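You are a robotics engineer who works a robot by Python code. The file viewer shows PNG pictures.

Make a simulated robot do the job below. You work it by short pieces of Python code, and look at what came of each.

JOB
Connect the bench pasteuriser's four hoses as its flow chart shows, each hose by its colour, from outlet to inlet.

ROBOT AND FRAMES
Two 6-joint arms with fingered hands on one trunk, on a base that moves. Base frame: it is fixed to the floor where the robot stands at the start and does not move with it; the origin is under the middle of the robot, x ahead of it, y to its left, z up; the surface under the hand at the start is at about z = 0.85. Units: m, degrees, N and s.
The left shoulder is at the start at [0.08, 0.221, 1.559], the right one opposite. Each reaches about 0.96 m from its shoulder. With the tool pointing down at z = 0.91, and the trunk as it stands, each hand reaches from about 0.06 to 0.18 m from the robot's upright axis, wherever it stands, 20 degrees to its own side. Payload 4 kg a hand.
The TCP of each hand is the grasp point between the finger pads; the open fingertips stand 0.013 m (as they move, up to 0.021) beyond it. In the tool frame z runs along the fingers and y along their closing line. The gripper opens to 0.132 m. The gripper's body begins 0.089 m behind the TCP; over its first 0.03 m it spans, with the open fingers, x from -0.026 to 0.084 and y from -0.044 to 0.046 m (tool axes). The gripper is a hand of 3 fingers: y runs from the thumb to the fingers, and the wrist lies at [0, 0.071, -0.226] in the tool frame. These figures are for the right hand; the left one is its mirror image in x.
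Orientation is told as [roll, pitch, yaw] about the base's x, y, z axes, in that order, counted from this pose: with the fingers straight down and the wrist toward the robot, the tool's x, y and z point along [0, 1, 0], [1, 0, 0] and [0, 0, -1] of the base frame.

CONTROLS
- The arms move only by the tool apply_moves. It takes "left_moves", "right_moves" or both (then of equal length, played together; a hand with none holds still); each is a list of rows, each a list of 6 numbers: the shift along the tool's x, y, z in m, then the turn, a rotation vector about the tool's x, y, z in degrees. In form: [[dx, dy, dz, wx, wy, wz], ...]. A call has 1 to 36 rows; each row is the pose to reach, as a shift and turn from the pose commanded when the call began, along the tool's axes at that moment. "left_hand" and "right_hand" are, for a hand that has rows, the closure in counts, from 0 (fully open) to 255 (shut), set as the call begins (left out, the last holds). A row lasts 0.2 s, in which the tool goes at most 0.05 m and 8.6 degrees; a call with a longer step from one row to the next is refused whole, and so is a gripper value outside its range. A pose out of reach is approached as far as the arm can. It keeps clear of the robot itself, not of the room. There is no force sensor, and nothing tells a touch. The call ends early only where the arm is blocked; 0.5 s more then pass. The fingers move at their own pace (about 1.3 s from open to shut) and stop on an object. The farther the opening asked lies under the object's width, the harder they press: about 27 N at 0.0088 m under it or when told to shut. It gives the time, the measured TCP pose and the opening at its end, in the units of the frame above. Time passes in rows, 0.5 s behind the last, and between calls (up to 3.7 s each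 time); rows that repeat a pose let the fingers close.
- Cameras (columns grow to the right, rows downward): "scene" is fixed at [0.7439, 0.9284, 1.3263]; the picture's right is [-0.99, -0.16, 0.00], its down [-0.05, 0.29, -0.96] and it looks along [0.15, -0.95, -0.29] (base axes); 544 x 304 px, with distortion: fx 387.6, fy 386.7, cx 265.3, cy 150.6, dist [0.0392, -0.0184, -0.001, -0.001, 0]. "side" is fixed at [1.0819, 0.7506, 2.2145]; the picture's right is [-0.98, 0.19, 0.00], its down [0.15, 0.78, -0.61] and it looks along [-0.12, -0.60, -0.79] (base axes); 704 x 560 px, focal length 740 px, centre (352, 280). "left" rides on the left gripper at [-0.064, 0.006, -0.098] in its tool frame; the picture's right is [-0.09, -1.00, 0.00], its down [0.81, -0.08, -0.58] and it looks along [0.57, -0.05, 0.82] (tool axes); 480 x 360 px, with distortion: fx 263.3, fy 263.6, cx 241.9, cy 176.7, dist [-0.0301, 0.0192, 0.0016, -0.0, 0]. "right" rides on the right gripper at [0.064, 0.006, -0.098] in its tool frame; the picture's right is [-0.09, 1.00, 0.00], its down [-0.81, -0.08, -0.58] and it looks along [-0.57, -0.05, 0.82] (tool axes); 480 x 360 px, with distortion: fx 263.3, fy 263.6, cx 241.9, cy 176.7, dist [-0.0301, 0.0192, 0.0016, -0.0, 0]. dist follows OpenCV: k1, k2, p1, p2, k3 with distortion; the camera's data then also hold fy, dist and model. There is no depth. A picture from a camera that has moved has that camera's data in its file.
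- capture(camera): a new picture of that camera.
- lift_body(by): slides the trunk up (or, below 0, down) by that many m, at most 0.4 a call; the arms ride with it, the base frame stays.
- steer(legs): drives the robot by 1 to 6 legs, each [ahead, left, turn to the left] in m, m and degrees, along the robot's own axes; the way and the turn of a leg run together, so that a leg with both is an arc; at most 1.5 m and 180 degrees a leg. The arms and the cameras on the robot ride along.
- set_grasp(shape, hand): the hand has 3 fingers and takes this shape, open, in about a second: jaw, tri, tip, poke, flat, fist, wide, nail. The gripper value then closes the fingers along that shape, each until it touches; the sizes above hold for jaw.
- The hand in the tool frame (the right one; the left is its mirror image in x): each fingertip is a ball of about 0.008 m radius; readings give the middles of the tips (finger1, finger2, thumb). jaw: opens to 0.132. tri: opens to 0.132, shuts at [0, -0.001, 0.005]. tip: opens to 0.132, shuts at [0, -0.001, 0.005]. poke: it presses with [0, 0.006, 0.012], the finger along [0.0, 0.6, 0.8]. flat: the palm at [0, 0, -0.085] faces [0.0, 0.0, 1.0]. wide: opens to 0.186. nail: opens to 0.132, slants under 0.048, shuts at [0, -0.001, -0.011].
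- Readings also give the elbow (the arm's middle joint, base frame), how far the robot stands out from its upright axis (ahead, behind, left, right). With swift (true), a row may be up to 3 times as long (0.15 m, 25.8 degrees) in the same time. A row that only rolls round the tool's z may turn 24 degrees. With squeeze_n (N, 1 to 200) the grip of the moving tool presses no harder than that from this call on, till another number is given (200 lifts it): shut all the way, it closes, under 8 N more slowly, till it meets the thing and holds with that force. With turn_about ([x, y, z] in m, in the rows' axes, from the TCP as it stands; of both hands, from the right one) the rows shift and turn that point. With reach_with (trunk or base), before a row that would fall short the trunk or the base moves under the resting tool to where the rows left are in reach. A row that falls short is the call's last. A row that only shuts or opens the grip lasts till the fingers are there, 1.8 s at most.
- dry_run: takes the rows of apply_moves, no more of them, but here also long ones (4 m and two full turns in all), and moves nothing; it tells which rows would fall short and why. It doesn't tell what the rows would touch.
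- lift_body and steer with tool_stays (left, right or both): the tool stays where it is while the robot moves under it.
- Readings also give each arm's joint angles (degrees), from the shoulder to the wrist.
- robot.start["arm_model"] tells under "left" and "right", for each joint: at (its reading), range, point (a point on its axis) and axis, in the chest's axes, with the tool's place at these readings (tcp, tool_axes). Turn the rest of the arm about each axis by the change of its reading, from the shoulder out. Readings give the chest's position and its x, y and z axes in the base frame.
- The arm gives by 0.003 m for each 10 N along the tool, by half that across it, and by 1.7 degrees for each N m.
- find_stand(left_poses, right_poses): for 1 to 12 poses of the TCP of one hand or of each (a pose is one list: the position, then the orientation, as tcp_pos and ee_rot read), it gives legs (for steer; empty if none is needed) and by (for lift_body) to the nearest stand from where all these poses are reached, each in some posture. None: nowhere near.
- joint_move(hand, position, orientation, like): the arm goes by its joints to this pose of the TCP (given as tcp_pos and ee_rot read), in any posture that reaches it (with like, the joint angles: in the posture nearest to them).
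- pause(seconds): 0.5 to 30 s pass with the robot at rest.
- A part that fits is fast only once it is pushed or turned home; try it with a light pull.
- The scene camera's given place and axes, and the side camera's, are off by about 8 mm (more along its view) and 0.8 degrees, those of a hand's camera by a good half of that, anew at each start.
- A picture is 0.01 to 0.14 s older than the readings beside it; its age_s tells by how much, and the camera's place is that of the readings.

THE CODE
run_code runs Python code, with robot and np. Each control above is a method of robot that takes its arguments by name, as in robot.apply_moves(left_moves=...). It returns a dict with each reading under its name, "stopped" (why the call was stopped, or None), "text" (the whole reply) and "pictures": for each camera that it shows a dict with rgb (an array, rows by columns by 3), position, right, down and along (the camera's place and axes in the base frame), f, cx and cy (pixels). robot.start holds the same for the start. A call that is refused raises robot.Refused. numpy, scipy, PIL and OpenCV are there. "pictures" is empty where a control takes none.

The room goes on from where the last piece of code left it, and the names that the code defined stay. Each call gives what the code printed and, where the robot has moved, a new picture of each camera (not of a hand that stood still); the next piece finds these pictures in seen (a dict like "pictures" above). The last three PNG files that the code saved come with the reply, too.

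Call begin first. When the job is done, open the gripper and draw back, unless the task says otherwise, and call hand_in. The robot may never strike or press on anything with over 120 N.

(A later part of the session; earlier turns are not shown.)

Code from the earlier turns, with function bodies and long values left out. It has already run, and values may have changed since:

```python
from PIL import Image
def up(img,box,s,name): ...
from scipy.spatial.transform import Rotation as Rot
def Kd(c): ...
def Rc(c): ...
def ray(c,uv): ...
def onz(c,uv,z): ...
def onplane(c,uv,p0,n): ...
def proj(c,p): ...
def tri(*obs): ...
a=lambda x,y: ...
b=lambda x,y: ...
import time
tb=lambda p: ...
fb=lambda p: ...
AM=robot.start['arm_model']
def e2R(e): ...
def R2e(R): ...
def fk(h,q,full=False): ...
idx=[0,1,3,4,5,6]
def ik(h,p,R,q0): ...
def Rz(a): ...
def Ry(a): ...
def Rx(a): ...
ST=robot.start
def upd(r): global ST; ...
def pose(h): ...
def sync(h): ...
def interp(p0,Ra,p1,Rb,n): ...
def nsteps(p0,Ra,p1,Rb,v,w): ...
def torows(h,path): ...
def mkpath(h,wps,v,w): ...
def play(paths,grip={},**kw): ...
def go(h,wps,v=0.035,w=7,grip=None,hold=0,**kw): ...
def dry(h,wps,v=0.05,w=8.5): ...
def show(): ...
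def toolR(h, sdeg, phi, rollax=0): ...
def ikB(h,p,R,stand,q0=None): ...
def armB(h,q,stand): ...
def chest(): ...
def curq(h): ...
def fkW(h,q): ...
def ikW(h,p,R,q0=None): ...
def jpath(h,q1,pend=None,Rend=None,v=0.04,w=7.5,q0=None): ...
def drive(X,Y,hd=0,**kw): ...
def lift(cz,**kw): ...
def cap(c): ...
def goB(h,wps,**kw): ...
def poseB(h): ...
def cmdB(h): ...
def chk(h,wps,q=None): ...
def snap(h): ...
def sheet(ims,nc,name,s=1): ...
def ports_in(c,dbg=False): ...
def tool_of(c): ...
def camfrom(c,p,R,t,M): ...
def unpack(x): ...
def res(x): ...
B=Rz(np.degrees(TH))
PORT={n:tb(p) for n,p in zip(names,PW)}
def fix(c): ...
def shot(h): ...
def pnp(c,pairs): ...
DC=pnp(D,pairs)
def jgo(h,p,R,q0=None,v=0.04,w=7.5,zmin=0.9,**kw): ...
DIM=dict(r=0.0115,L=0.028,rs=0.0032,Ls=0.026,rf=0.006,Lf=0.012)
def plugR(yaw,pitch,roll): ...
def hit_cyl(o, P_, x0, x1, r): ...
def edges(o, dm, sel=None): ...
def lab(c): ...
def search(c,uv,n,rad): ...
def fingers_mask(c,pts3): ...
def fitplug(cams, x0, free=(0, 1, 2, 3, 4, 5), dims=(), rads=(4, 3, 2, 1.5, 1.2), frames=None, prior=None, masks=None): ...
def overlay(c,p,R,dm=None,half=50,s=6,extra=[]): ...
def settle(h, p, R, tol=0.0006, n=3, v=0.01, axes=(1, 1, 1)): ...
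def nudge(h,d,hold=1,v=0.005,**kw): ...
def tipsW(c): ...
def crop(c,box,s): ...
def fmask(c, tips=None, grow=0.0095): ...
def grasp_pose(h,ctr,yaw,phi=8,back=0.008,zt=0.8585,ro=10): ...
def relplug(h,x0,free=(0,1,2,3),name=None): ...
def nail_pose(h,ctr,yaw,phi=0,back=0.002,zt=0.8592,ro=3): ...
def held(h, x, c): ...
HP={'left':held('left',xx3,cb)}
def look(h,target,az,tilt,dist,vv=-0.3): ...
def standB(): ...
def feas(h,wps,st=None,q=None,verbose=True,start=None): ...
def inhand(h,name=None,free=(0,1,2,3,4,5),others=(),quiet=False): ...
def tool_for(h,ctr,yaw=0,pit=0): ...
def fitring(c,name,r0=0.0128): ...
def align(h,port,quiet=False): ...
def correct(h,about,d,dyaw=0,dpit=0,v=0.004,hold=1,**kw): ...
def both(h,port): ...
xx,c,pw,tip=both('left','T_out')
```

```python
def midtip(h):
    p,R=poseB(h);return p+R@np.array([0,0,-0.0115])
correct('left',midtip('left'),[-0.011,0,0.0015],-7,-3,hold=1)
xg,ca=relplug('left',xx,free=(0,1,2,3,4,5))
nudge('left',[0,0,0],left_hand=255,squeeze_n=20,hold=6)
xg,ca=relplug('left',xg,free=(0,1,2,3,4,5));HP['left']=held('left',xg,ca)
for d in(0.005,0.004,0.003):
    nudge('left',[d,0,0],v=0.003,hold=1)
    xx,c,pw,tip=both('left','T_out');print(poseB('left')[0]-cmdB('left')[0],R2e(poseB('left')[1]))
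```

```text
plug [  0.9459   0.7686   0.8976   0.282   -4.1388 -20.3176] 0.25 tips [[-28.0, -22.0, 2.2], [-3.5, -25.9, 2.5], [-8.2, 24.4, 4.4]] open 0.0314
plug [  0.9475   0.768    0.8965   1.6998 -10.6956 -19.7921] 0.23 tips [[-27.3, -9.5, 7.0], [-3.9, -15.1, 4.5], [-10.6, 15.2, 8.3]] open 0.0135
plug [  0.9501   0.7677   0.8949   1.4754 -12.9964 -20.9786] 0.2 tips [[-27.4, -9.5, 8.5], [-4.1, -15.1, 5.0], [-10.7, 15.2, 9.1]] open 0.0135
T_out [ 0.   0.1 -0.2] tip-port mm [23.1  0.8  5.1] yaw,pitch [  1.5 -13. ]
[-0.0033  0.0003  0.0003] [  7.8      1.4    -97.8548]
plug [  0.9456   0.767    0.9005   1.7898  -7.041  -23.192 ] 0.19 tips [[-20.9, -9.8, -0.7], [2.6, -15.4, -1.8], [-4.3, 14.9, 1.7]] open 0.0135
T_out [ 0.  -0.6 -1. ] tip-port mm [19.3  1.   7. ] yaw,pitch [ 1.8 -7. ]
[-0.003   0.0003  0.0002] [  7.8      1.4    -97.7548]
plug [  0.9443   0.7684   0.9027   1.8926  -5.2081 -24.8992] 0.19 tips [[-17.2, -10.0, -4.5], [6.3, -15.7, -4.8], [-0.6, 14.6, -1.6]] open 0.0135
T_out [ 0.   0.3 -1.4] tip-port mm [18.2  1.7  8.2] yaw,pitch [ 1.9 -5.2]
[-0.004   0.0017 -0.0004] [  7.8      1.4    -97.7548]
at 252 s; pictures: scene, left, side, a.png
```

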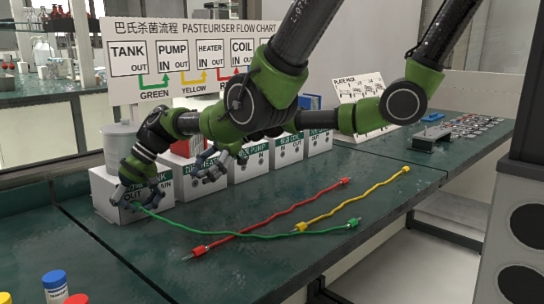

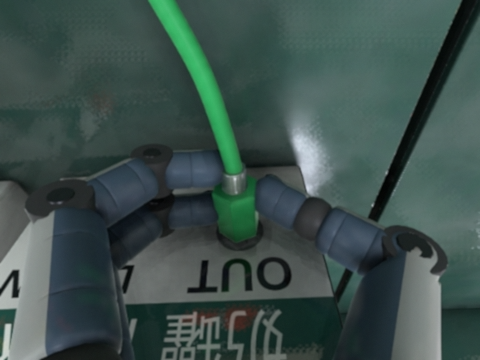

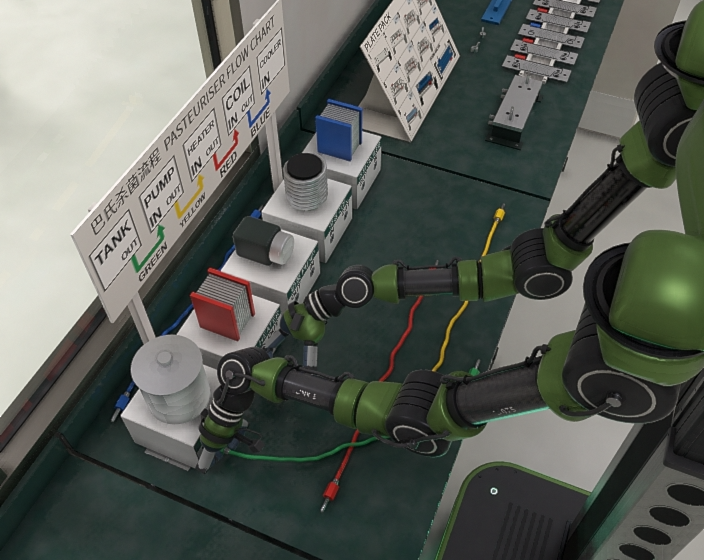

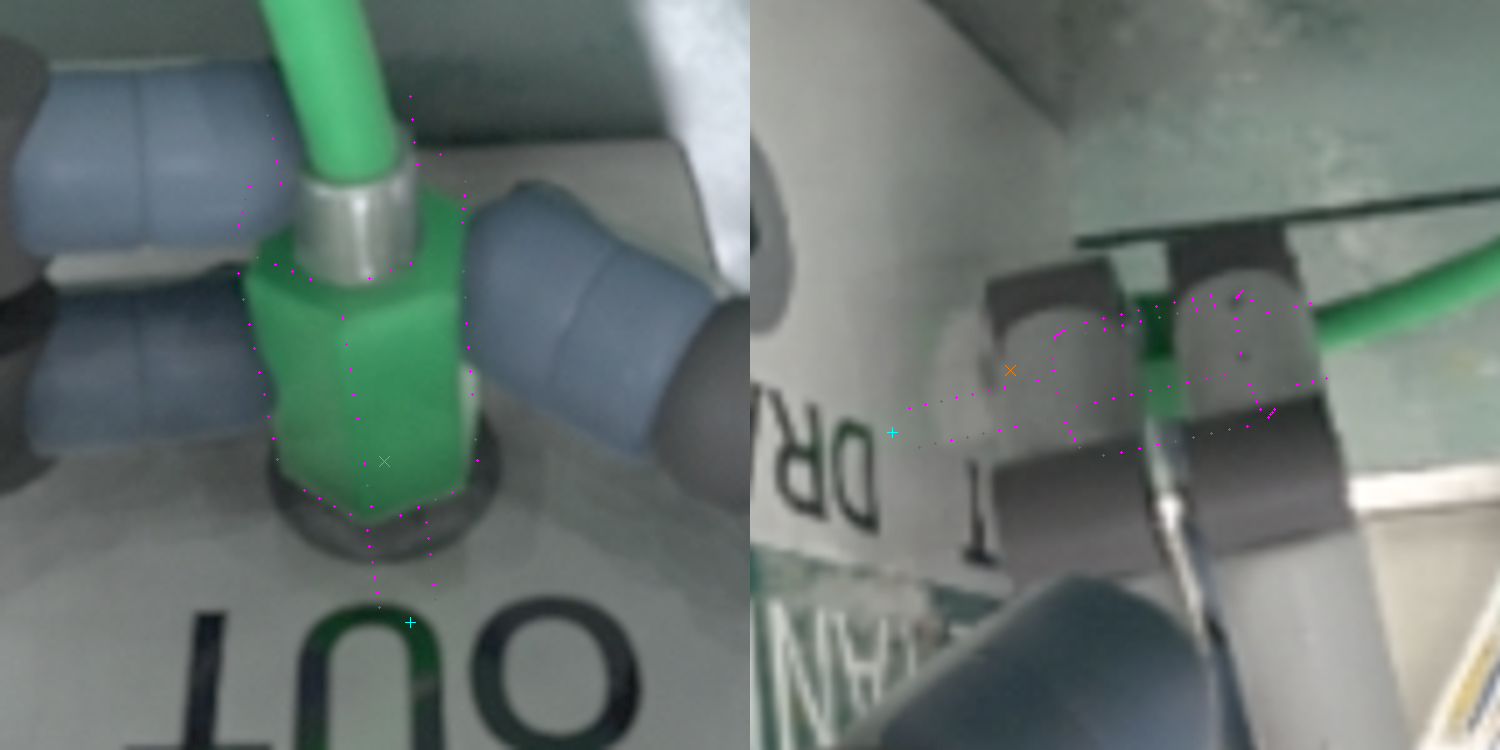

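```python
def depth(h,port,c=None,guess=None,roll=None,quiet=False):
    if c is None: c=shot(h);c['tips']=ST[h+'_fingertips']
    pw,_=fitring(c,port,0.0119);best=None;m=[fmask(c,grow=0.0085)] if 'tips' in c else None
    for g in (guess if guess is not None else (0.018,0.022,0.026,0.03)):
        for ro in (roll if roll is not None else (-20,0,20)):
            xx,dm,e_=fitplug([c],np.r_[pw+[g-0.044,0,0],0,0,ro],free=(0,1,3,5),masks=m,rads=(3,2,1.2),prior=[1,.0005,1,1.5,1,1e3])
            p,R=fb(xx[:3]),B@plugR(*xx[3:]);Pn,T,kind,_=edges(R.T@(c['position']-p),DIM)
            uv=proj(c,Pn@R.T+p);t=proj(c,(Pn+T*.001)@R.T+p)-uv;t/=np.linalg.norm(t,axis=1)[:,None]
            d,gr=search(c,uv,np.c_[-t[:,1],t[:,0]],0.8);sc=np.minimum(gr,.1)[kind<2].sum()
            if best is None or sc>best[0]: best=(sc,xx)
    xx=best[1];c['ov']=overlay(c,fb(xx[:3]),B@plugR(*xx[3:]),half=62,s=6,extra=[fb(pw)])
    dep=(xx[0]+0.044-pw[0])*1000
    if not quiet: print(port,'depth mm',round(dep,1),'yaw,roll',xx[[3,5]].round(1),'score',round(best[0],2))
    return dep,xx,c
dep,xx,c=depth('left','T_out');Image.fromarray(c['ov']).save('a.png');print(midtip('left')-xx[:3])
```

```text
T_out depth mm 26.5 yaw,roll [  1.6 -14.8] score 2.56
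[-0.0108  0.0021 -0.0003]
at 252 s; pictures: scene, side, a.png
```

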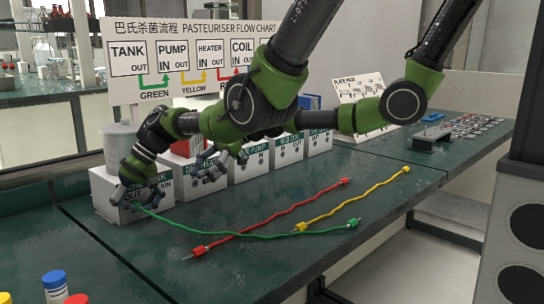

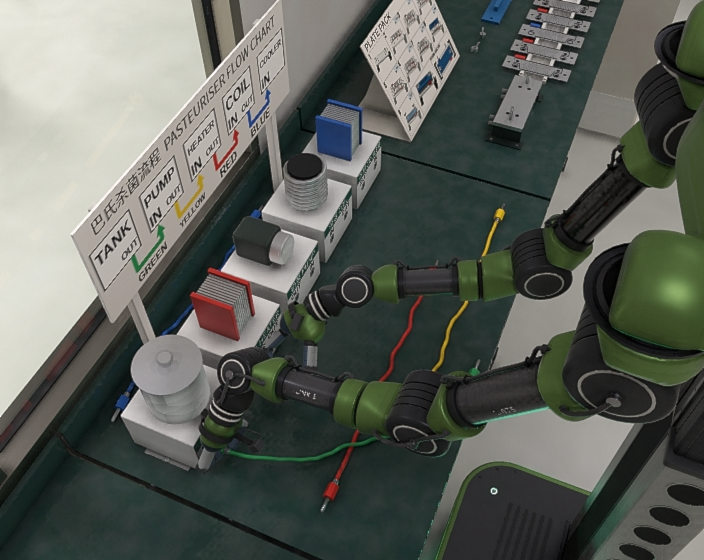

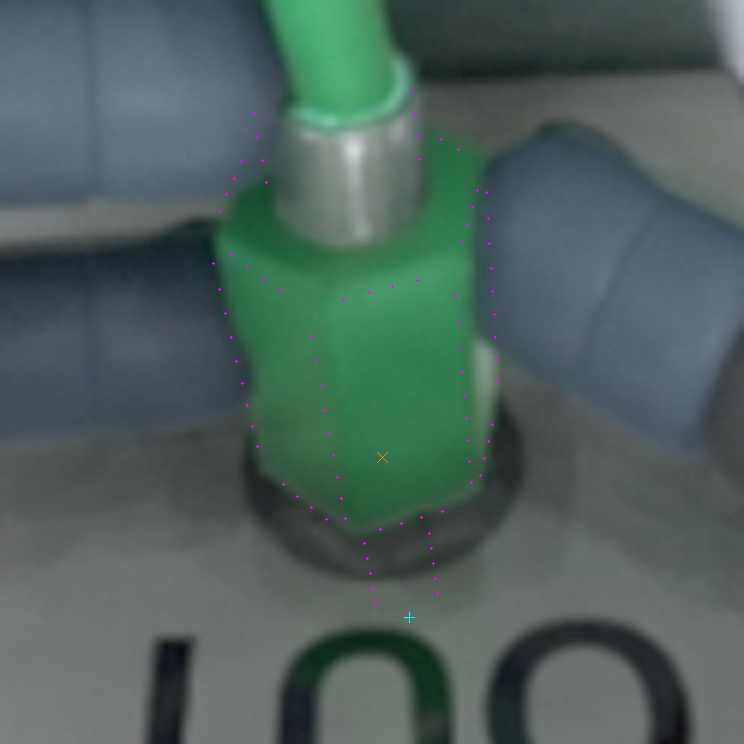

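```python
ov=[]
for d in(0.002,0.002,0.002):
    nudge('left',[d,0,0],v=0.003,hold=2)
    dep,xx,c=depth('left','T_out',guess=(0.025,0.028),roll=(-20,));ov.append(c['ov']);print(poseB('left')[0],poseB('left')[0]-cmdB('left')[0],ST['left_fingertips'])
sheet(ov,3,'a.png',0.7)
```

```text
T_out depth mm 27.1 yaw,roll [  1.2 -22.1] score 2.57
[0.9455 0.7693 0.8867] [-0.0037  0.0009 -0.0006] [[-0.0122, 0.0128, -0.012], [0.0119, 0.0144, -0.0106], [0.0001, -0.0143, -0.0141]]
T_out depth mm 24.9 yaw,roll [ -0.5 -16. ] score 2.48
[0.9478 0.768  0.8873] [-0.0033 -0.0004  0.    ] [[-0.0122, 0.0128, -0.012], [0.0119, 0.0144, -0.0106], [0.0001, -0.0143, -0.0141]]
T_out depth mm 30.0 yaw,roll [  1.4 -22.8] score 2.29
[0.9482 0.7682 0.8875] [-0.005  -0.0002  0.0002] [[-0.0122, 0.0128, -0.012], [0.0119, 0.0144, -0.0106], [0.0001, -0.0143, -0.0141]]
at 256 s; pictures: scene, left, side, a.png
```

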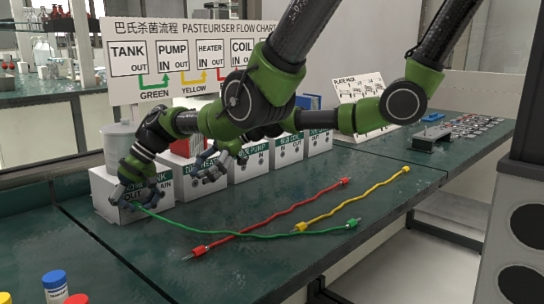

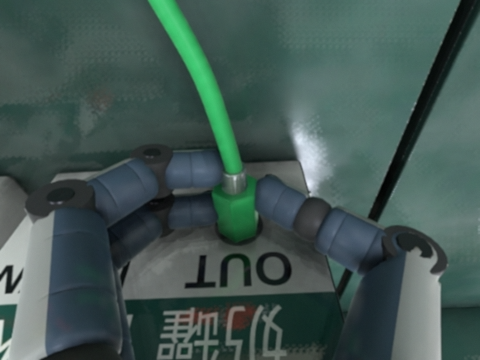

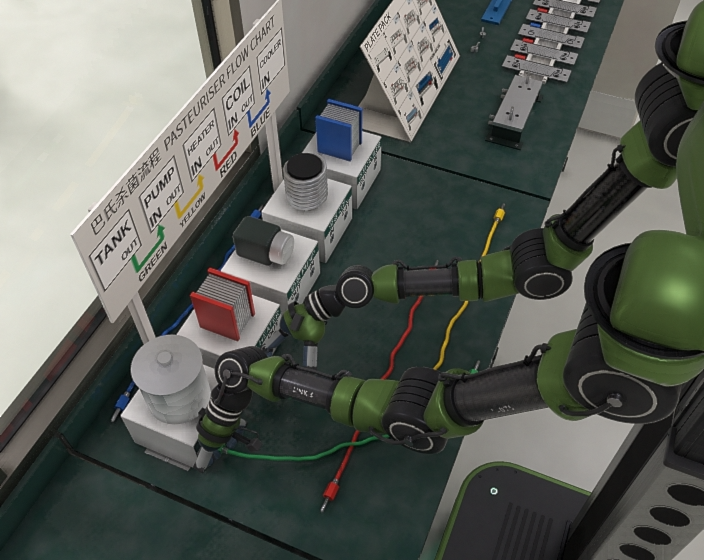

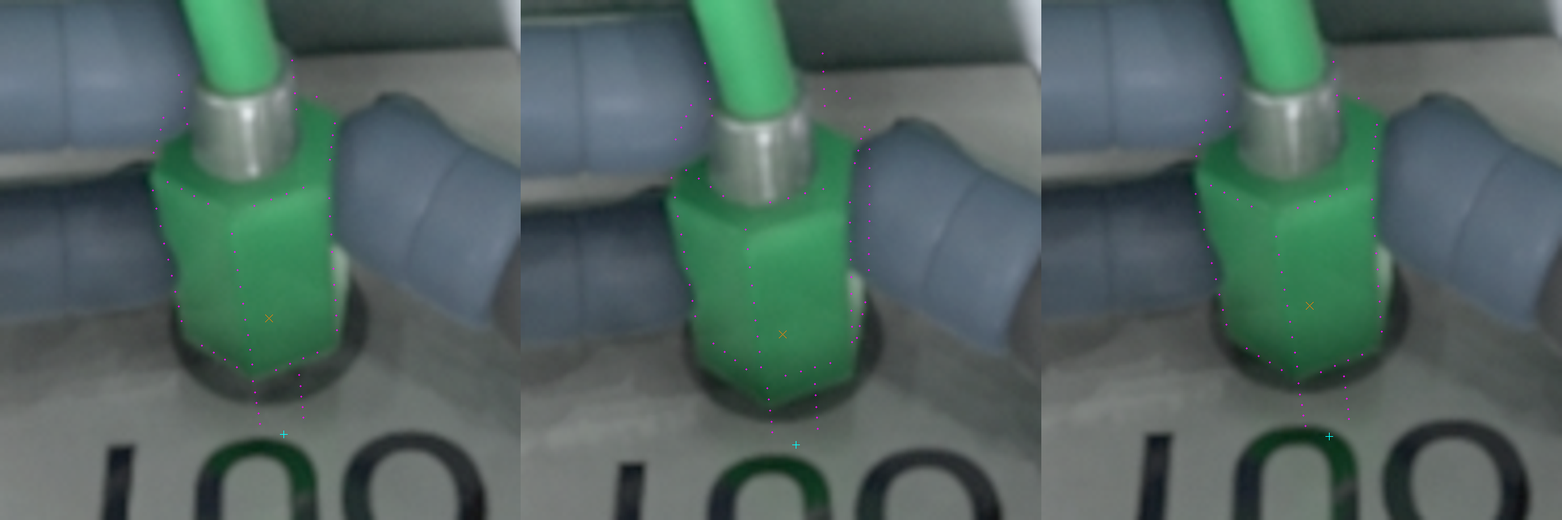

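```python
ov=[]
nudge('left',[0.002,0,0],v=0.003,hold=2)
dep,xx,c=depth('left','T_out',guess=(0.028,0.03),roll=(-22,));ov.append(c['ov']);print(poseB('left')[0],poseB('left')[0]-cmdB('left')[0])
nudge('left',[-0.005,0,0],v=0.003,hold=0)
nudge('left',[0,0,0],left_hand=200,hold=3)
dep,xx,c=depth('left','T_out',guess=(0.028,0.03),roll=(-22,));ov.append(c['ov']);print(poseB('left')[0],poseB('left')[0]-cmdB('left')[0])
nudge('left',[0,0,0],left_hand=255,squeeze_n=3,hold=8);print(ST['left_opening'])
nudge('left',[-0.004,0,0],v=0.002,hold=1)
dep,xx,c=depth('left','T_out',guess=(0.024,0.027,0.03),roll=(-22,));ov.append(c['ov']);print(poseB('left')[0],poseB('left')[0]-cmdB('left')[0])
sheet(ov,3,'a.png',0.7)
```

```text
T_out depth mm 30.1 yaw,roll [  1.4 -23.1] score 2.26
[0.9486 0.7681 0.8861] [-0.0065 -0.0003 -0.0012]
T_out depth mm 30.2 yaw,roll [ -0.1 -22. ] score 2.59
[0.9507 0.7689 0.887 ] [ 0.0006  0.0005 -0.0003]
0.0145
T_out depth mm 30.1 yaw,roll [  1.  -24.9] score 2.45
[0.9473 0.7689 0.8881] [0.0011 0.0006 0.0008]
at 264 s; pictures: scene, side, a.png
```

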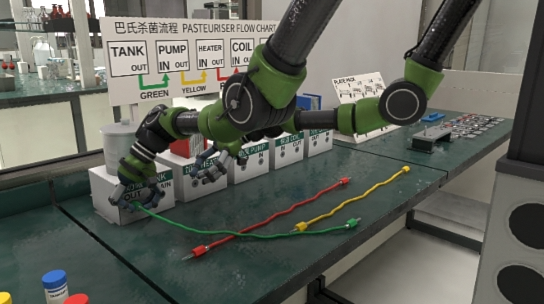

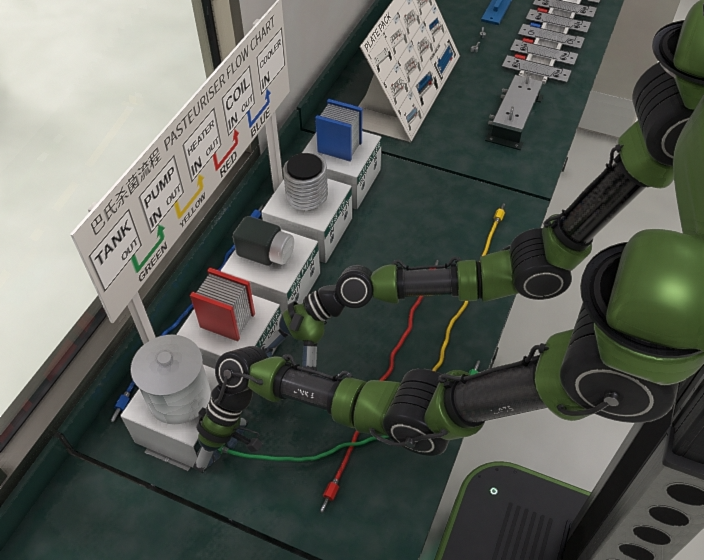

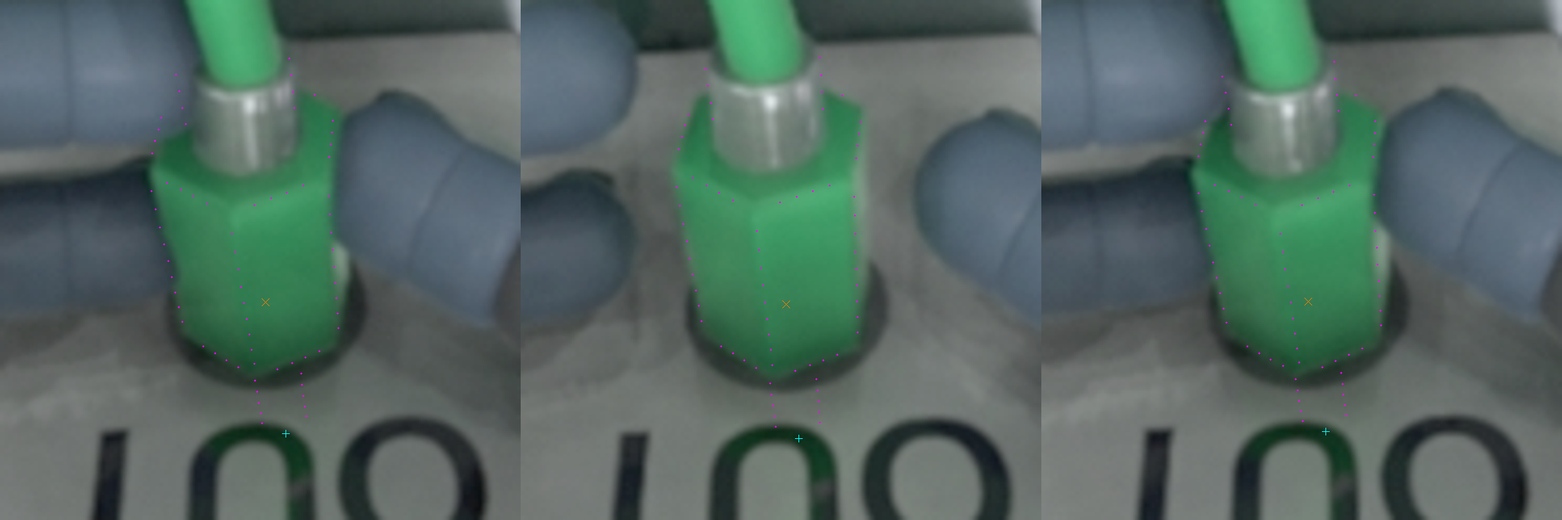

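```python
nudge('left',[0,0,0],left_hand=170,hold=3,squeeze_n=30)
pc,Rc_=cmdB('left')
goB('left',[(pc+[-0.012,0,0.004],Rc_),(pc+[-0.03,0,0.05],Rc_)],v=0.012)
goB('right',[([0.84,0.50,1.04],toolR('right',50,40)),([0.80,0.30,1.05],toolR('right',0,25))],v=0.03)
goB('left',[([0.82,0.72,1.05],toolR('left',0,25))],v=0.03)
def sideview(name=None,box=None,s=2):
    d=dict(DC);d['rgb']=cap('side')['rgb'];d.pop('lab',None);d['h']='side'
    if name: up(d['rgb'],box or (100,100,600,560),s,name)
    return d
d=sideview('a.png');show()
```

```text
left B [0.8201 0.7183 1.0478] rot [ 25.    0.3 -90. ] open 0.0437 q [-10.5, 0.6, 0.0, 113.7, -44.1, -95.7, -82.5]
right B [0.8004 0.2981 1.0517] rot [-25.   -0.1  89.7] open 0.0277 q [-16.0, -1.2, 0.0, 116.4, -46.0, -100.2, -79.1]
robot B [0.2837 0.4929] 0.34516820549254135 chest z 1.5217 t 273.0
at 273 s; pictures: scene, right, left, side, a.png
```

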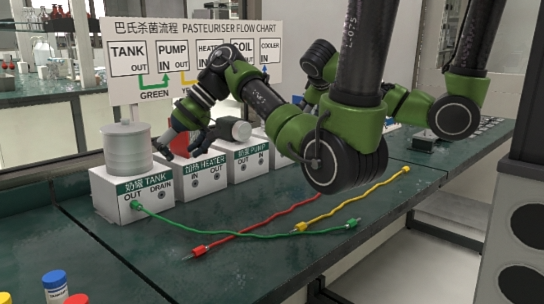

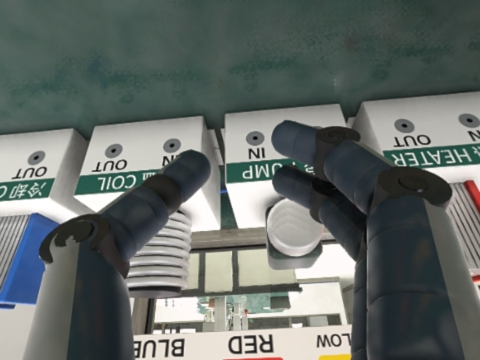

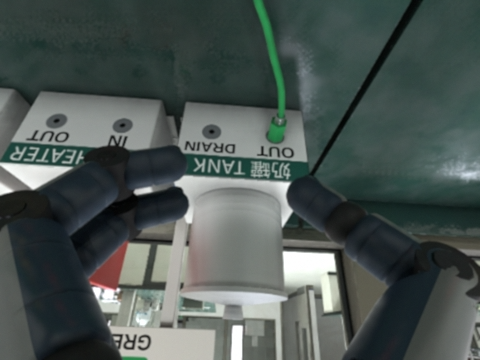

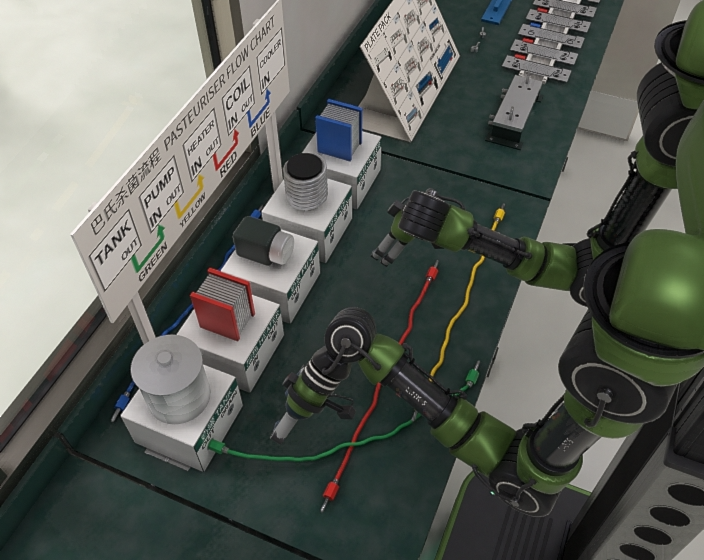

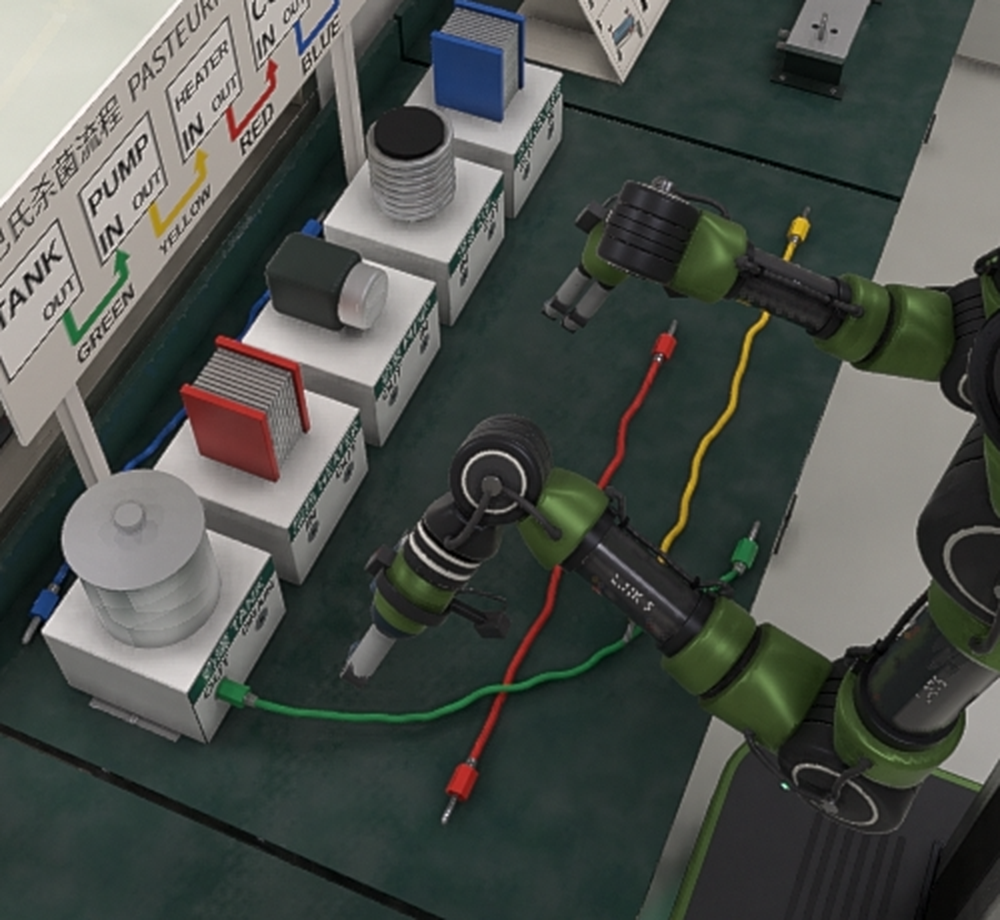

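```python
def rodr(ax,t):
    K=np.array([[0,-ax[2],ax[1]],[ax[2],0,-ax[0]],[-ax[1],ax[0],0]]);return np.eye(3)+np.sin(t)*K+(1-np.cos(t))*K@K
KM={}
for h in AM:
    m=AM[h];T=np.array(m['tool_axes']).T;U,_,Vt=np.linalg.svd(T)
    KM[h]=([np.array(m['axis'][i])/np.linalg.norm(m['axis'][i]) for i in idx],[np.array(m['point'][i]) for i in idx],np.array(m['at'])[idx],np.array(m['tcp']),U@Vt,np.array(m['range'])[idx])
def ik(h,p,R,q0):
    ax,pt,at,tcp,T,rg=KM[h];x=np.array(q0,float)[idx];lo=rg[:,0].copy();lo[2]=12.5
    for it in range(25):
        Rr=np.eye(3);t=np.zeros(3);A=[];Pp=[]
        for i in range(6):
            A.append(Rr@ax[i]);Pp.append(Rr@pt[i]+t);Ri=rodr(ax[i],np.radians(x[i]-at[i]));t=t+Rr@(pt[i]-Ri@pt[i]);Rr=Rr@Ri
        pp=Rr@tcp+t;E=R@(Rr@T).T;v=np.array([E[2,1]-E[1,2],E[0,2]-E[2,0],E[1,0]-E[0,1]])/2;sn=np.linalg.norm(v);v=v/max(sn,1e-12)*np.arctan2(sn,(np.trace(E)-1)/2)
        e=np.r_[p-pp,v*.2];er=np.linalg.norm(e)*1000
        if er<0.02: break
        A=np.array(A);J=np.vstack([np.cross(A,pp-np.array(Pp)).T,A.T*.2])
        d=np.degrees(J.T@np.linalg.solve(J@J.T+1e-5*np.eye(6),e));d*=min(1,25/np.abs(d).max());x=np.clip(x+d,lo,rg[:,1])
    q=np.zeros(7);q[idx]=x;return q,er
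def margin(q,e): return -50 if e>0.5 else min(q[3]-20,115-abs(q[5]),170-abs(q[6]),160-abs(q[4]),abs(q[5])-10,140-q[3])
def base_ok(X,Y): return X<=0.19 or (0.11<=Y<=0.52 and X<=0.36)
def stands(h,wps,Xs=np.arange(0.06,0.37,0.03),Ys=np.arange(-0.1,1.0,0.05),Zs=(1.56,1.52,1.48),q0=None,top=4):
    out=[];cur=standB()
    for X in Xs:
        for Y in Ys:
            if not base_ok(X,Y): continue
            sh=np.array([X+.08,Y+(.22 if h=='left' else -.22)])
            if max(np.linalg.norm(np.array(p[:2])-sh) for p,R in wps)>0.9: continue
            for cz in Zs:
                q=np.array(q0 if q0 is not None else [0,25,0,60,-30,-90,-50.]);m=99
                for p,R in wps:
                    q,e=ikB(h,p,R,(X,Y,0,cz),q);m=min(m,margin(q,e))
                    if m<0: break
                if m>=0: out.append((round(min(m,12)-8*np.hypot(X-cur[0],Y-cur[1]),1),round(m,1),round(X,2),round(Y,2),cz))
    out.sort(reverse=True);return [tuple(float(v) for v in o) for o in out[:top]]
def locate(d,ctr,tip):
    p0=tb(onz(d,ctr,0.859));p1=tb(onz(d,tip,0.859));return np.r_[p0,np.degrees(np.arctan2(*(p1-p0)[[1,0]])),0,0]
XG=locate(d,(472,377),(478,360.5));print(XG)
gp,gR=nail_pose('right',XG,XG[3],back=0,ro=-1)
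t0=time.time()
W=[(gp+[0,0,0.04],gR),(gp-[0,0,.003],gR),([0.60,0.38,0.89],toolR('right',-65,0)),([0.68,0.36,0.90],toolR('right',-40,0))]
print(stands('right',W),time.time()-t0)
W2=[([0.78,0.34,0.90],toolR('right',-20,0)),([0.90,0.308,0.89],toolR('right',0,0)),([0.95,0.308,0.89],toolR('right',0,5))]
print(stands('right',W2))
```

```text
[  0.5518   0.4059   0.859  -89.3006   0.       0.    ]
[(4.2, 7.0, 0.36, 0.15, 1.56), (2.6, 6.3, 0.18, 0.95, 1.56), (2.0, 4.3, 0.3, 0.2, 1.56), (1.1, 3.8, 0.3, 0.15, 1.52)] 3.445627212524414
[(6.1, 6.2, 0.3, 0.5, 1.56), (5.3, 5.7, 0.33, 0.5, 1.56), (3.6, 4.2, 0.36, 0.5, 1.56), (3.3, 3.4, 0.27, 0.5, 1.52)]
at 273 s; pictures: none, as the robot has not moved
```

```python
gp,gR=nail_pose('left',XG,XG[3],back=0,ro=-1)
W=[(gp+[0,0,0.06],gR),(gp-[0,0,.003],gR),([0.60,0.38,0.90],toolR('left',-65,0)),([0.68,0.36,0.90],toolR('left',-40,0)),([0.76,0.34,0.90],toolR('left',-20,0))]
Q180=[-30,10,0,80,-20,-50,-130]
print(stands('left',W,q0=Q180,top=6))
W2=[([0.76,0.34,0.90],toolR('left',-20,0)),([0.90,0.308,0.89],toolR('left',0,0)),([0.95,0.308,0.89],toolR('left',0,5))]
print(stands('left',W2,top=6))
print(stands('left',W+W2,q0=Q180,top=6))
```

```text
[(11.9, 14.4, 0.3, 0.5, 1.52), (11.7, 11.8, 0.27, 0.5, 1.48), (11.6, 19.3, 0.3, 0.45, 1.56), (11.6, 17.1, 0.33, 0.5, 1.56), (11.6, 16.8, 0.27, 0.45, 1.56), (11.6, 15.8, 0.27, 0.45, 1.52)]
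[(10.1, 12.2, 0.3, 0.25, 1.48), (10.0, 17.9, 0.36, 0.25, 1.56), (10.0, 15.4, 0.33, 0.25, 1.52), (10.0, 12.9, 0.36, 0.25, 1.52), (9.7, 14.6, 0.3, 0.2, 1.48), (9.7, 13.7, 0.3, 0.2, 1.52)]
[(10.0, 17.9, 0.36, 0.25, 1.56), (10.0, 15.0, 0.33, 0.25, 1.52), (10.0, 12.9, 0.36, 0.25, 1.52), (9.6, 17.0, 0.36, 0.2, 1.56), (9.6, 13.3, 0.36, 0.2, 1.52), (9.6, 12.5, 0.33, 0.2, 1.56)]
at 273 s; pictures: none, as the robot has not moved
```

```python
goB('right',[([0.76,0.24,1.08],toolR('right',0,25))],v=0.03)
drive(0.32,0.25,0);show()
feas('left',[(gp+[0,0,0.06],gR)]+W[1:]+W2[1:])
def hover(h,XG,q0=None,dz=0.05,grip=185):
    gp,gR=nail_pose(h,XG,XG[3],back=0,ro=-1)
    jgo(h,gp+[0,0,dz+0.04],gR,q0,zmin=0.92)
    goB(h,[(gp+[0,0,dz],gR)],grip=grip,v=0.02,hold=1)
    c=shot(h);return c
c=hover('left',XG,Q180)
show()
```

```text
left B [0.8562 0.4746 1.0482] rot [ 25.    0.1 -90.1] open 0.0437 q [-10.4, 0.6, 0.0, 113.7, -44.0, -95.7, -82.7]
right B [ 0.7923 -0.0014  1.0809] rot [-25.   -0.1  89.4] open 0.0277 q [-7.6, -7.4, 0.0, 128.0, -43.6, -98.8, -88.3]
robot B [0.3187 0.2483] 0.1451682054925456 chest z 1.5208 t 277.2
left [0.32 0.25 0.15 1.52] [0.552  0.4059 0.9077] [ -39.  -43.    0.  124.  -32.  -52. -127.] 0.0 True
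left [0.32 0.25 0.15 1.52] [0.552  0.4059 0.8447] [ -40.  -40.    0.  112.  -37.  -45. -120.] 0.0 True
left [0.32 0.25 0.15 1.52] [0.6  0.38 0.9 ] [ -41.  -31.    0.  118.  -38.  -73. -107.] 0.0 True
left [0.32 0.25 0.15 1.52] [0.68 0.36 0.9 ] [-35. -14.   0. 107. -40. -89. -96.] 0.0 True
left [0.32 0.25 0.15 1.52] [0.76 0.34 0.9 ] [-30.   1.   0.  91. -40. -99. -84.] 0.0 True
left [0.32 0.25 0.15 1.52] [0.9   0.308 0.89 ] [-25.  31.   0.  48. -36. -97. -64.] 0.0 True
left [0.32 0.25 0.15 1.52] [0.95  0.308 0.89 ] [-24.  39.   0.  33. -38. -87. -58.] 0.0 True
left B [0.5499 0.4055 0.8993] rot [   0.     1.1 -179.6] open 0.035 q [-39.0, -42.9, 0.0, 122.8, -32.6, -50.9, -126.2]
right B [ 0.7921 -0.0016  1.0809] rot [-25.1   0.   89.5] open 0.0277 q [-7.6, -7.3, 0.0, 127.8, -43.6, -98.8, -88.3]
robot B [0.3187 0.2483] 0.1451682054925456 chest z 1.5211 t 282.1
at 282 s; pictures: scene, right, left, side
```

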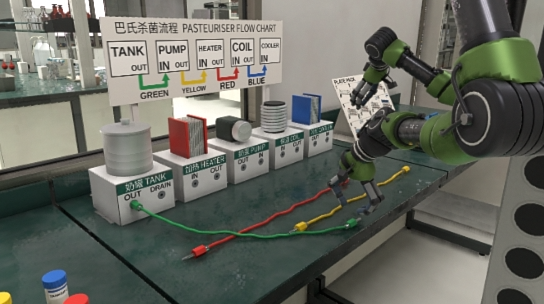

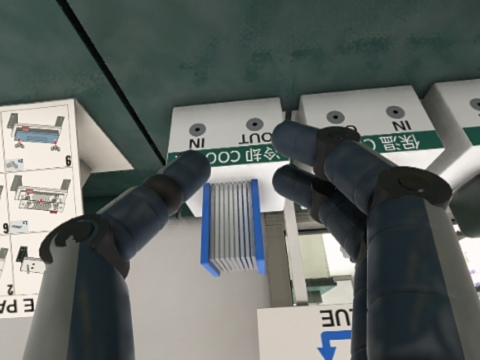

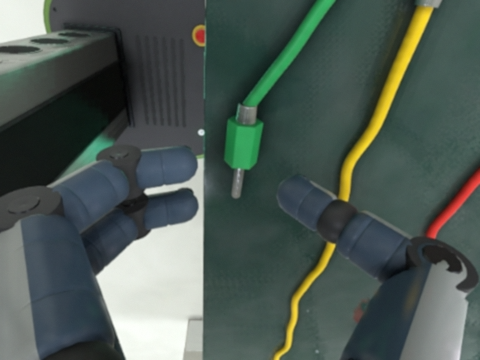

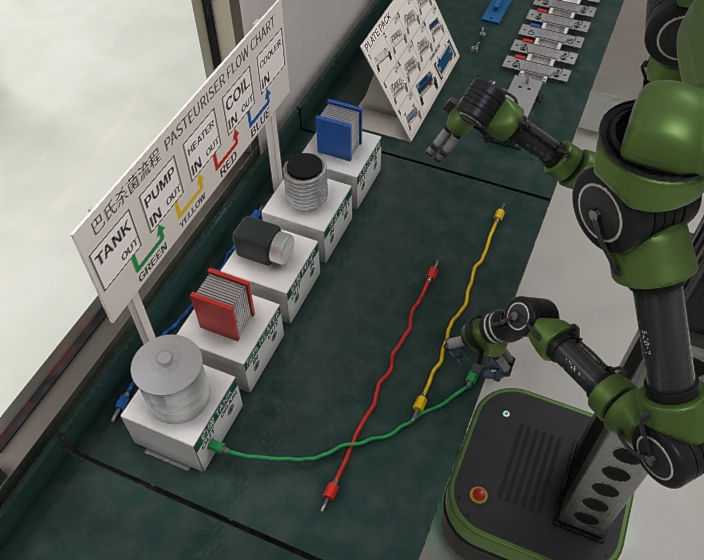

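```python
def descend(h,x0,grip=195,ro=-1,back=0.0,press=0.0025):
    xx,c=relplug(h,x0,free=(0,1,3))
    gp,gR=nail_pose(h,xx,xx[3],back=back,ro=ro)
    pc,Rc_=cmdB(h);off=pc-tb(c['p']);dR=gR@(B.T@c['R']).T
    goB(h,[(gp+[0,0,0.015]+off,dR@Rc_)],v=0.01,w=4,grip=grip,hold=2)
    xx,c=relplug(h,xx,free=(0,1,2,3))
    gp,gR=nail_pose(h,xx,xx[3],back=back,ro=ro,zt=xx[2]+0.0005);d=gp-tb(c['p']);dy=Rot.from_matrix(gR@(B.T@c['R']).T).as_rotvec(degrees=True)[2]
    print('corr',(d*1000).round(1),round(dy,1))
    correct(h,poseB(h)[0],d*[1,1,0]+[0,0,-0.003],dy,0,hold=0)
    nudge(h,[0,0,d[2]+0.003-press],v=0.004,hold=1)
    xx,c=relplug(h,xx,free=(0,1,2,3));return xx,c
def clamp(h,xx,forces=(5,12,18,26)):
    nudge(h,[0,0,0],hold=6,squeeze_n=5,**{h+'_hand':255})
    xx,ca=relplug(h,xx);HP[h]=held(h,xx,ca)
    nudge(h,[0,0,0.009],v=0.005,hold=0);ov=[]
    for f_ in forces:
        nudge(h,[0,0,0],squeeze_n=f_,hold=5,**{h+'_hand':255})
        xx,c=inhand(h);ov.append(c['ov'])
        if ST[h+'_opening']<0.012: print('LOST');break
    sheet(ov,4,'a.png',0.62);return xx,c
XG=locate(c,(243,143),(236,197));print(XG)
xx,c=descend('left',XG);Image.fromarray(c['ov']).save('a.png')
```

```text
[  0.554    0.4024   0.859  -91.2668   0.       0.    ]
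plug [  0.5535   0.4035   0.859  -91.4121   0.       0.    ] 0.25 tips [[-13.1, -30.3, 51.5], [11.0, -29.8, 50.8], [-3.4, 23.3, 52.7]] open 0.035
plug [  0.5536   0.405    0.8592 -91.3547   0.       0.    ] 0.31 tips [[-12.1, -22.3, 14.2], [12.8, -22.1, 13.9], [0.7, 25.0, 15.7]] open 0.031
corr [ -0.9   0.4 -14.2] -0.2
plug [  0.5542   0.404    0.8588 -91.3634   0.       0.    ] 0.34 tips [[-13.1, -22.7, 0.1], [11.8, -22.4, -0.2], [-1.5, 24.7, 1.2]] open 0.0304
at 287 s; pictures: scene, left, side, a.png
```

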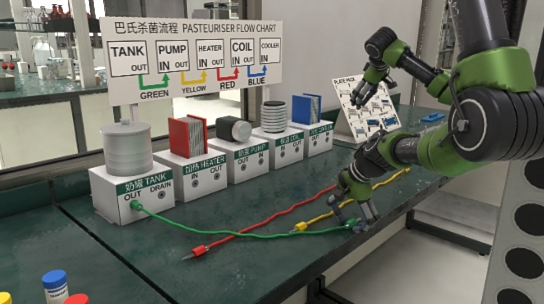

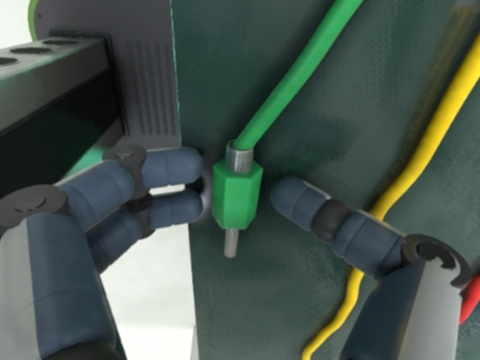

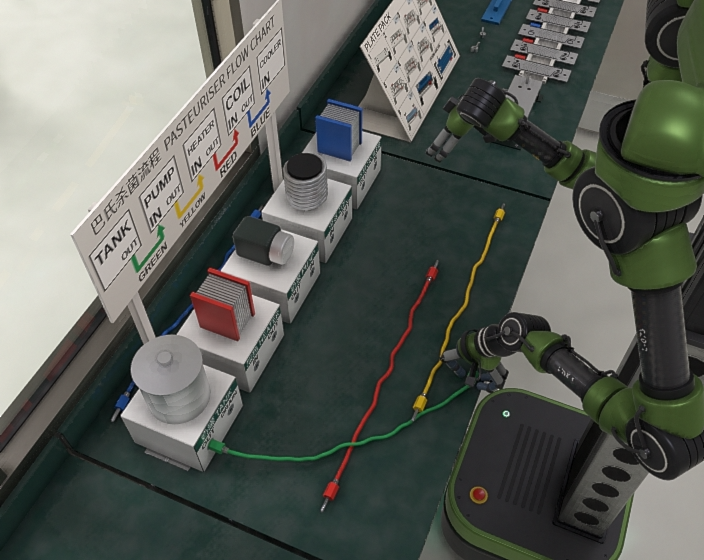

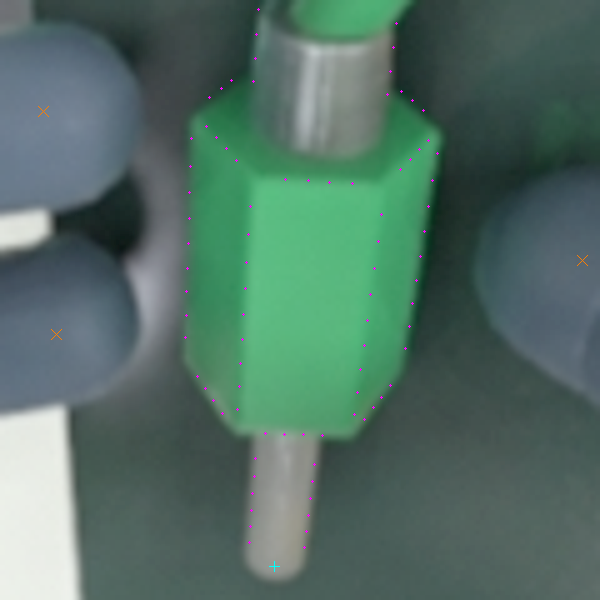

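```python
xx,c=clamp('left',xx)
```

```text
plug [  0.5564   0.404    0.8586 -91.3455   0.       0.    ] 0.33 tips [[-12.4, -16.5, 0.0], [12.1, -17.0, -0.7], [-1.1, 17.5, 2.5]] open 0.0186
plug [  0.5559   0.4056   0.8647 -91.461   -2.6624  -3.1434] 0.27 tips [[-12.5, -16.6, 0.9], [11.3, -16.3, -0.8], [-1.1, 17.4, 2.8]] open 0.018
plug [  0.5557   0.4059   0.8656 -91.5153  -1.4568  -7.9604] 0.25 tips [[-11.7, -15.1, 0.6], [12.0, -15.9, -1.1], [-0.5, 16.3, 1.6]] open 0.0168
plug [  0.5557   0.4057   0.8655 -91.7363  -1.2009  -9.2499] 0.26 tips [[-11.8, -15.1, 0.6], [11.8, -15.8, -1.0], [-0.7, 15.6, 1.7]] open 0.0159
plug [  0.5554   0.4055   0.8658 -91.806   -2.2825  -8.6341] 0.3 tips [[-12.0, -14.8, 0.6], [11.4, -15.0, -0.4], [-0.6, 15.6, 2.1]] open 0.0159
at 297 s; pictures: scene, left, side, a.png
```

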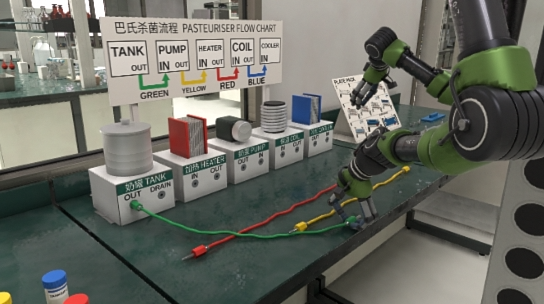

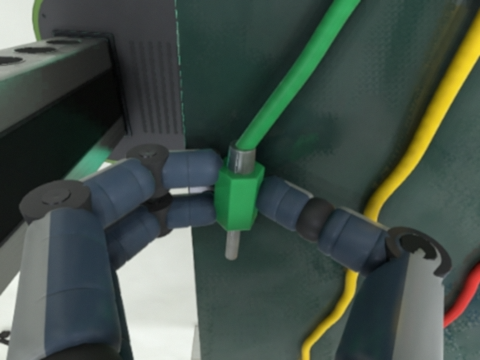

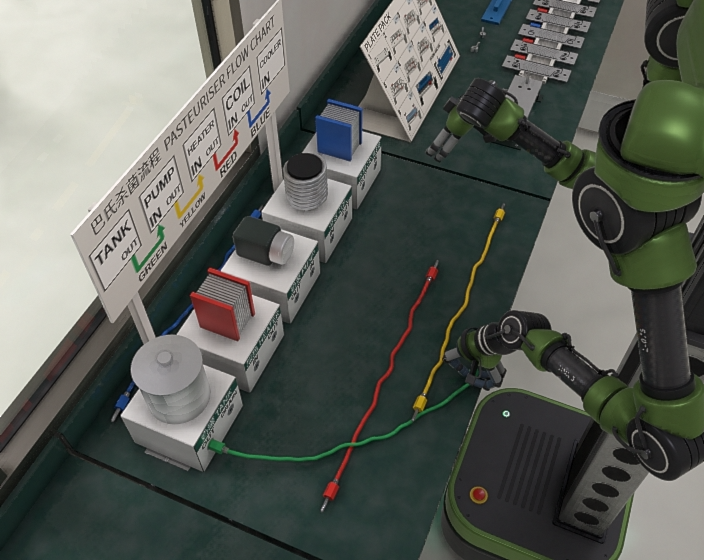

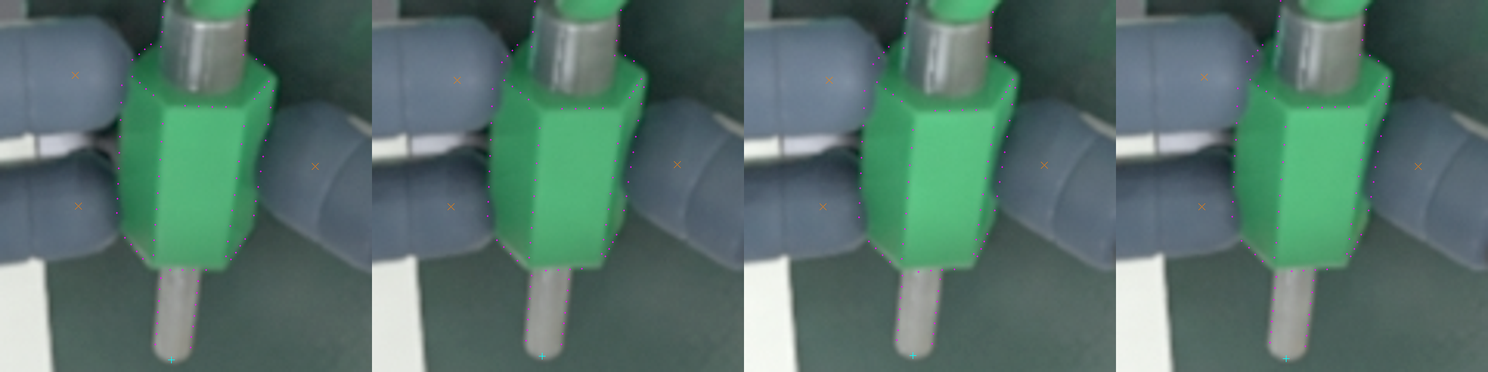

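```python
def sidecam(port,h='right'):
    Y=PORT[port][1];sg=1 if h=='right' else -1
    return [([0.86,Y-sg*0.24,1.02],toolR(h,sg*60,45)),([0.89,Y-sg*0.148,0.96],toolR(h,sg*85,55))]
W=[([0.57,0.42,0.90],toolR('left',-88,0)),([0.62,0.42,0.95],toolR('left',-70,0)),([0.70,0.38,0.95],toolR('left',-45,0)),([0.80,0.33,0.93],toolR('left',-20,0))]
ok,q=feas('left',W);ok2,_=feas('right',sidecam('P_in'))
if ok:
    goB('left',W,v=0.015,w=4)
    xx,c=inhand('left')
```

```text
left [0.32 0.25 0.15 1.52] [0.57 0.42 0.9 ] [ -27.  -41.    0.  123.  -25.  -48. -139.] 0.0 True
left [0.32 0.25 0.15 1.52] [0.62 0.42 0.95] [ -26.  -33.    0.  127.  -30.  -67. -130.] 0.0 True
left [0.32 0.25 0.15 1.52] [0.7  0.38 0.95] [ -29.  -14.    0.  115.  -38.  -88. -109.] 0.0 True
left [0.32 0.25 0.15 1.52] [0.8  0.33 0.93] [ -29.    7.    0.   89.  -40. -101.  -88.] 0.0 True
right [0.32 0.25 0.15 1.52] [0.86   0.0682 1.02  ] [  11.   -8.    0.  110.   24.  -49. -151.] 0.0 True
right [0.32 0.25 0.15 1.52] [0.89   0.1602 0.96  ] [   7.    5.    0.   81.   58.  -49. -172.] 51.6 False
plug [  0.8009   0.3297   0.9415 -20.4918  -4.2421 -11.9849] 0.22 tips [[-12.9, -14.9, 1.9], [10.5, -14.5, -0.3], [-0.9, 14.3, 2.8]] open 0.0162
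at 303 s; pictures: scene, left, side
```

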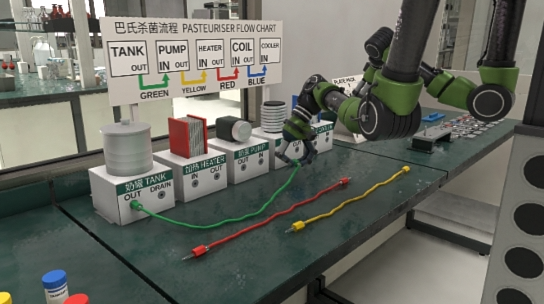

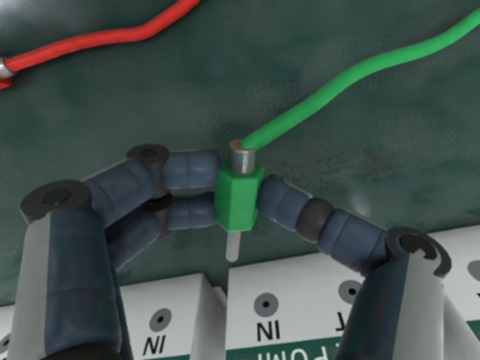

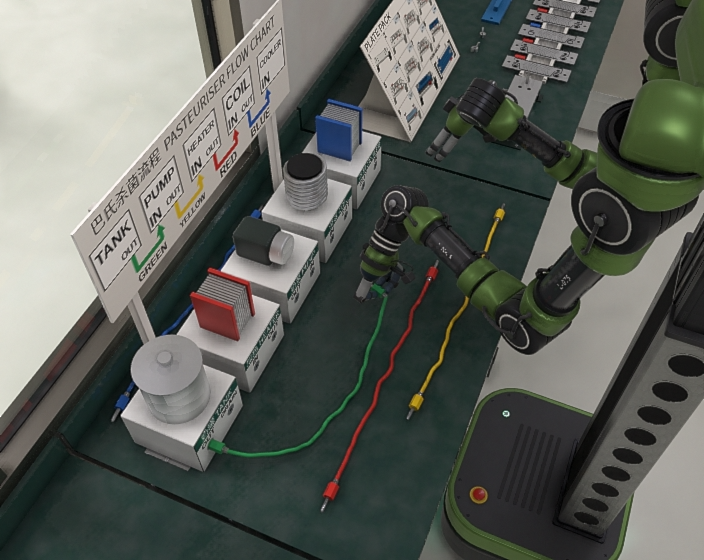

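```python
def preinsert(h,port,gap=0.014):
    p,R=tool_for(h,PORT[port]-[0.044+gap,0,0],0,0)
    w=[(p-[0.025,0,-0.004],R),(p,R)]
    ok,q=feas(h,w+[(p+[0.045,0,0],R)],verbose=False);assert ok,q
    goB(h,w,v=0.012,w=4,hold=1)
    ov=[]
    for k,g in enumerate((0.008,0.005,0.005)):
        xx,c,pw,tip=align(h,port);ov.append(c['ov']);e=pw-tip
        if k>0 and max(abs(e[1]),abs(e[2]))<0.0007 and abs(xx[3])<1.5 and abs(xx[4])<2.5: break
        if k==2: break
        correct(h,tip,[e[0]-g,e[1],e[2]],-xx[3],-0.6*xx[4])
    sheet(ov,3,'a.png',0.68);return xx,c,pw,tip
xx,c,pw,tip=preinsert('left','P_in')
```

```text
Traceback (most recent call last):
  File "code60", line 14, in <module>
    xx,c,pw,tip=preinsert('left','P_in')
                ~~~~~~~~~^^^^^^^^^^^^^^^
  File "code60", line 5, in preinsert
    ok,q=feas(h,w+[(p+[0.045,0,0],R)],verbose=False);assert ok,q
                                                            ^^
AssertionError: [-21.8479  63.0609   0.      12.5    -35.2243 -71.1099 -51.3446]
at 303 s; pictures: none, as the robot has not moved
```

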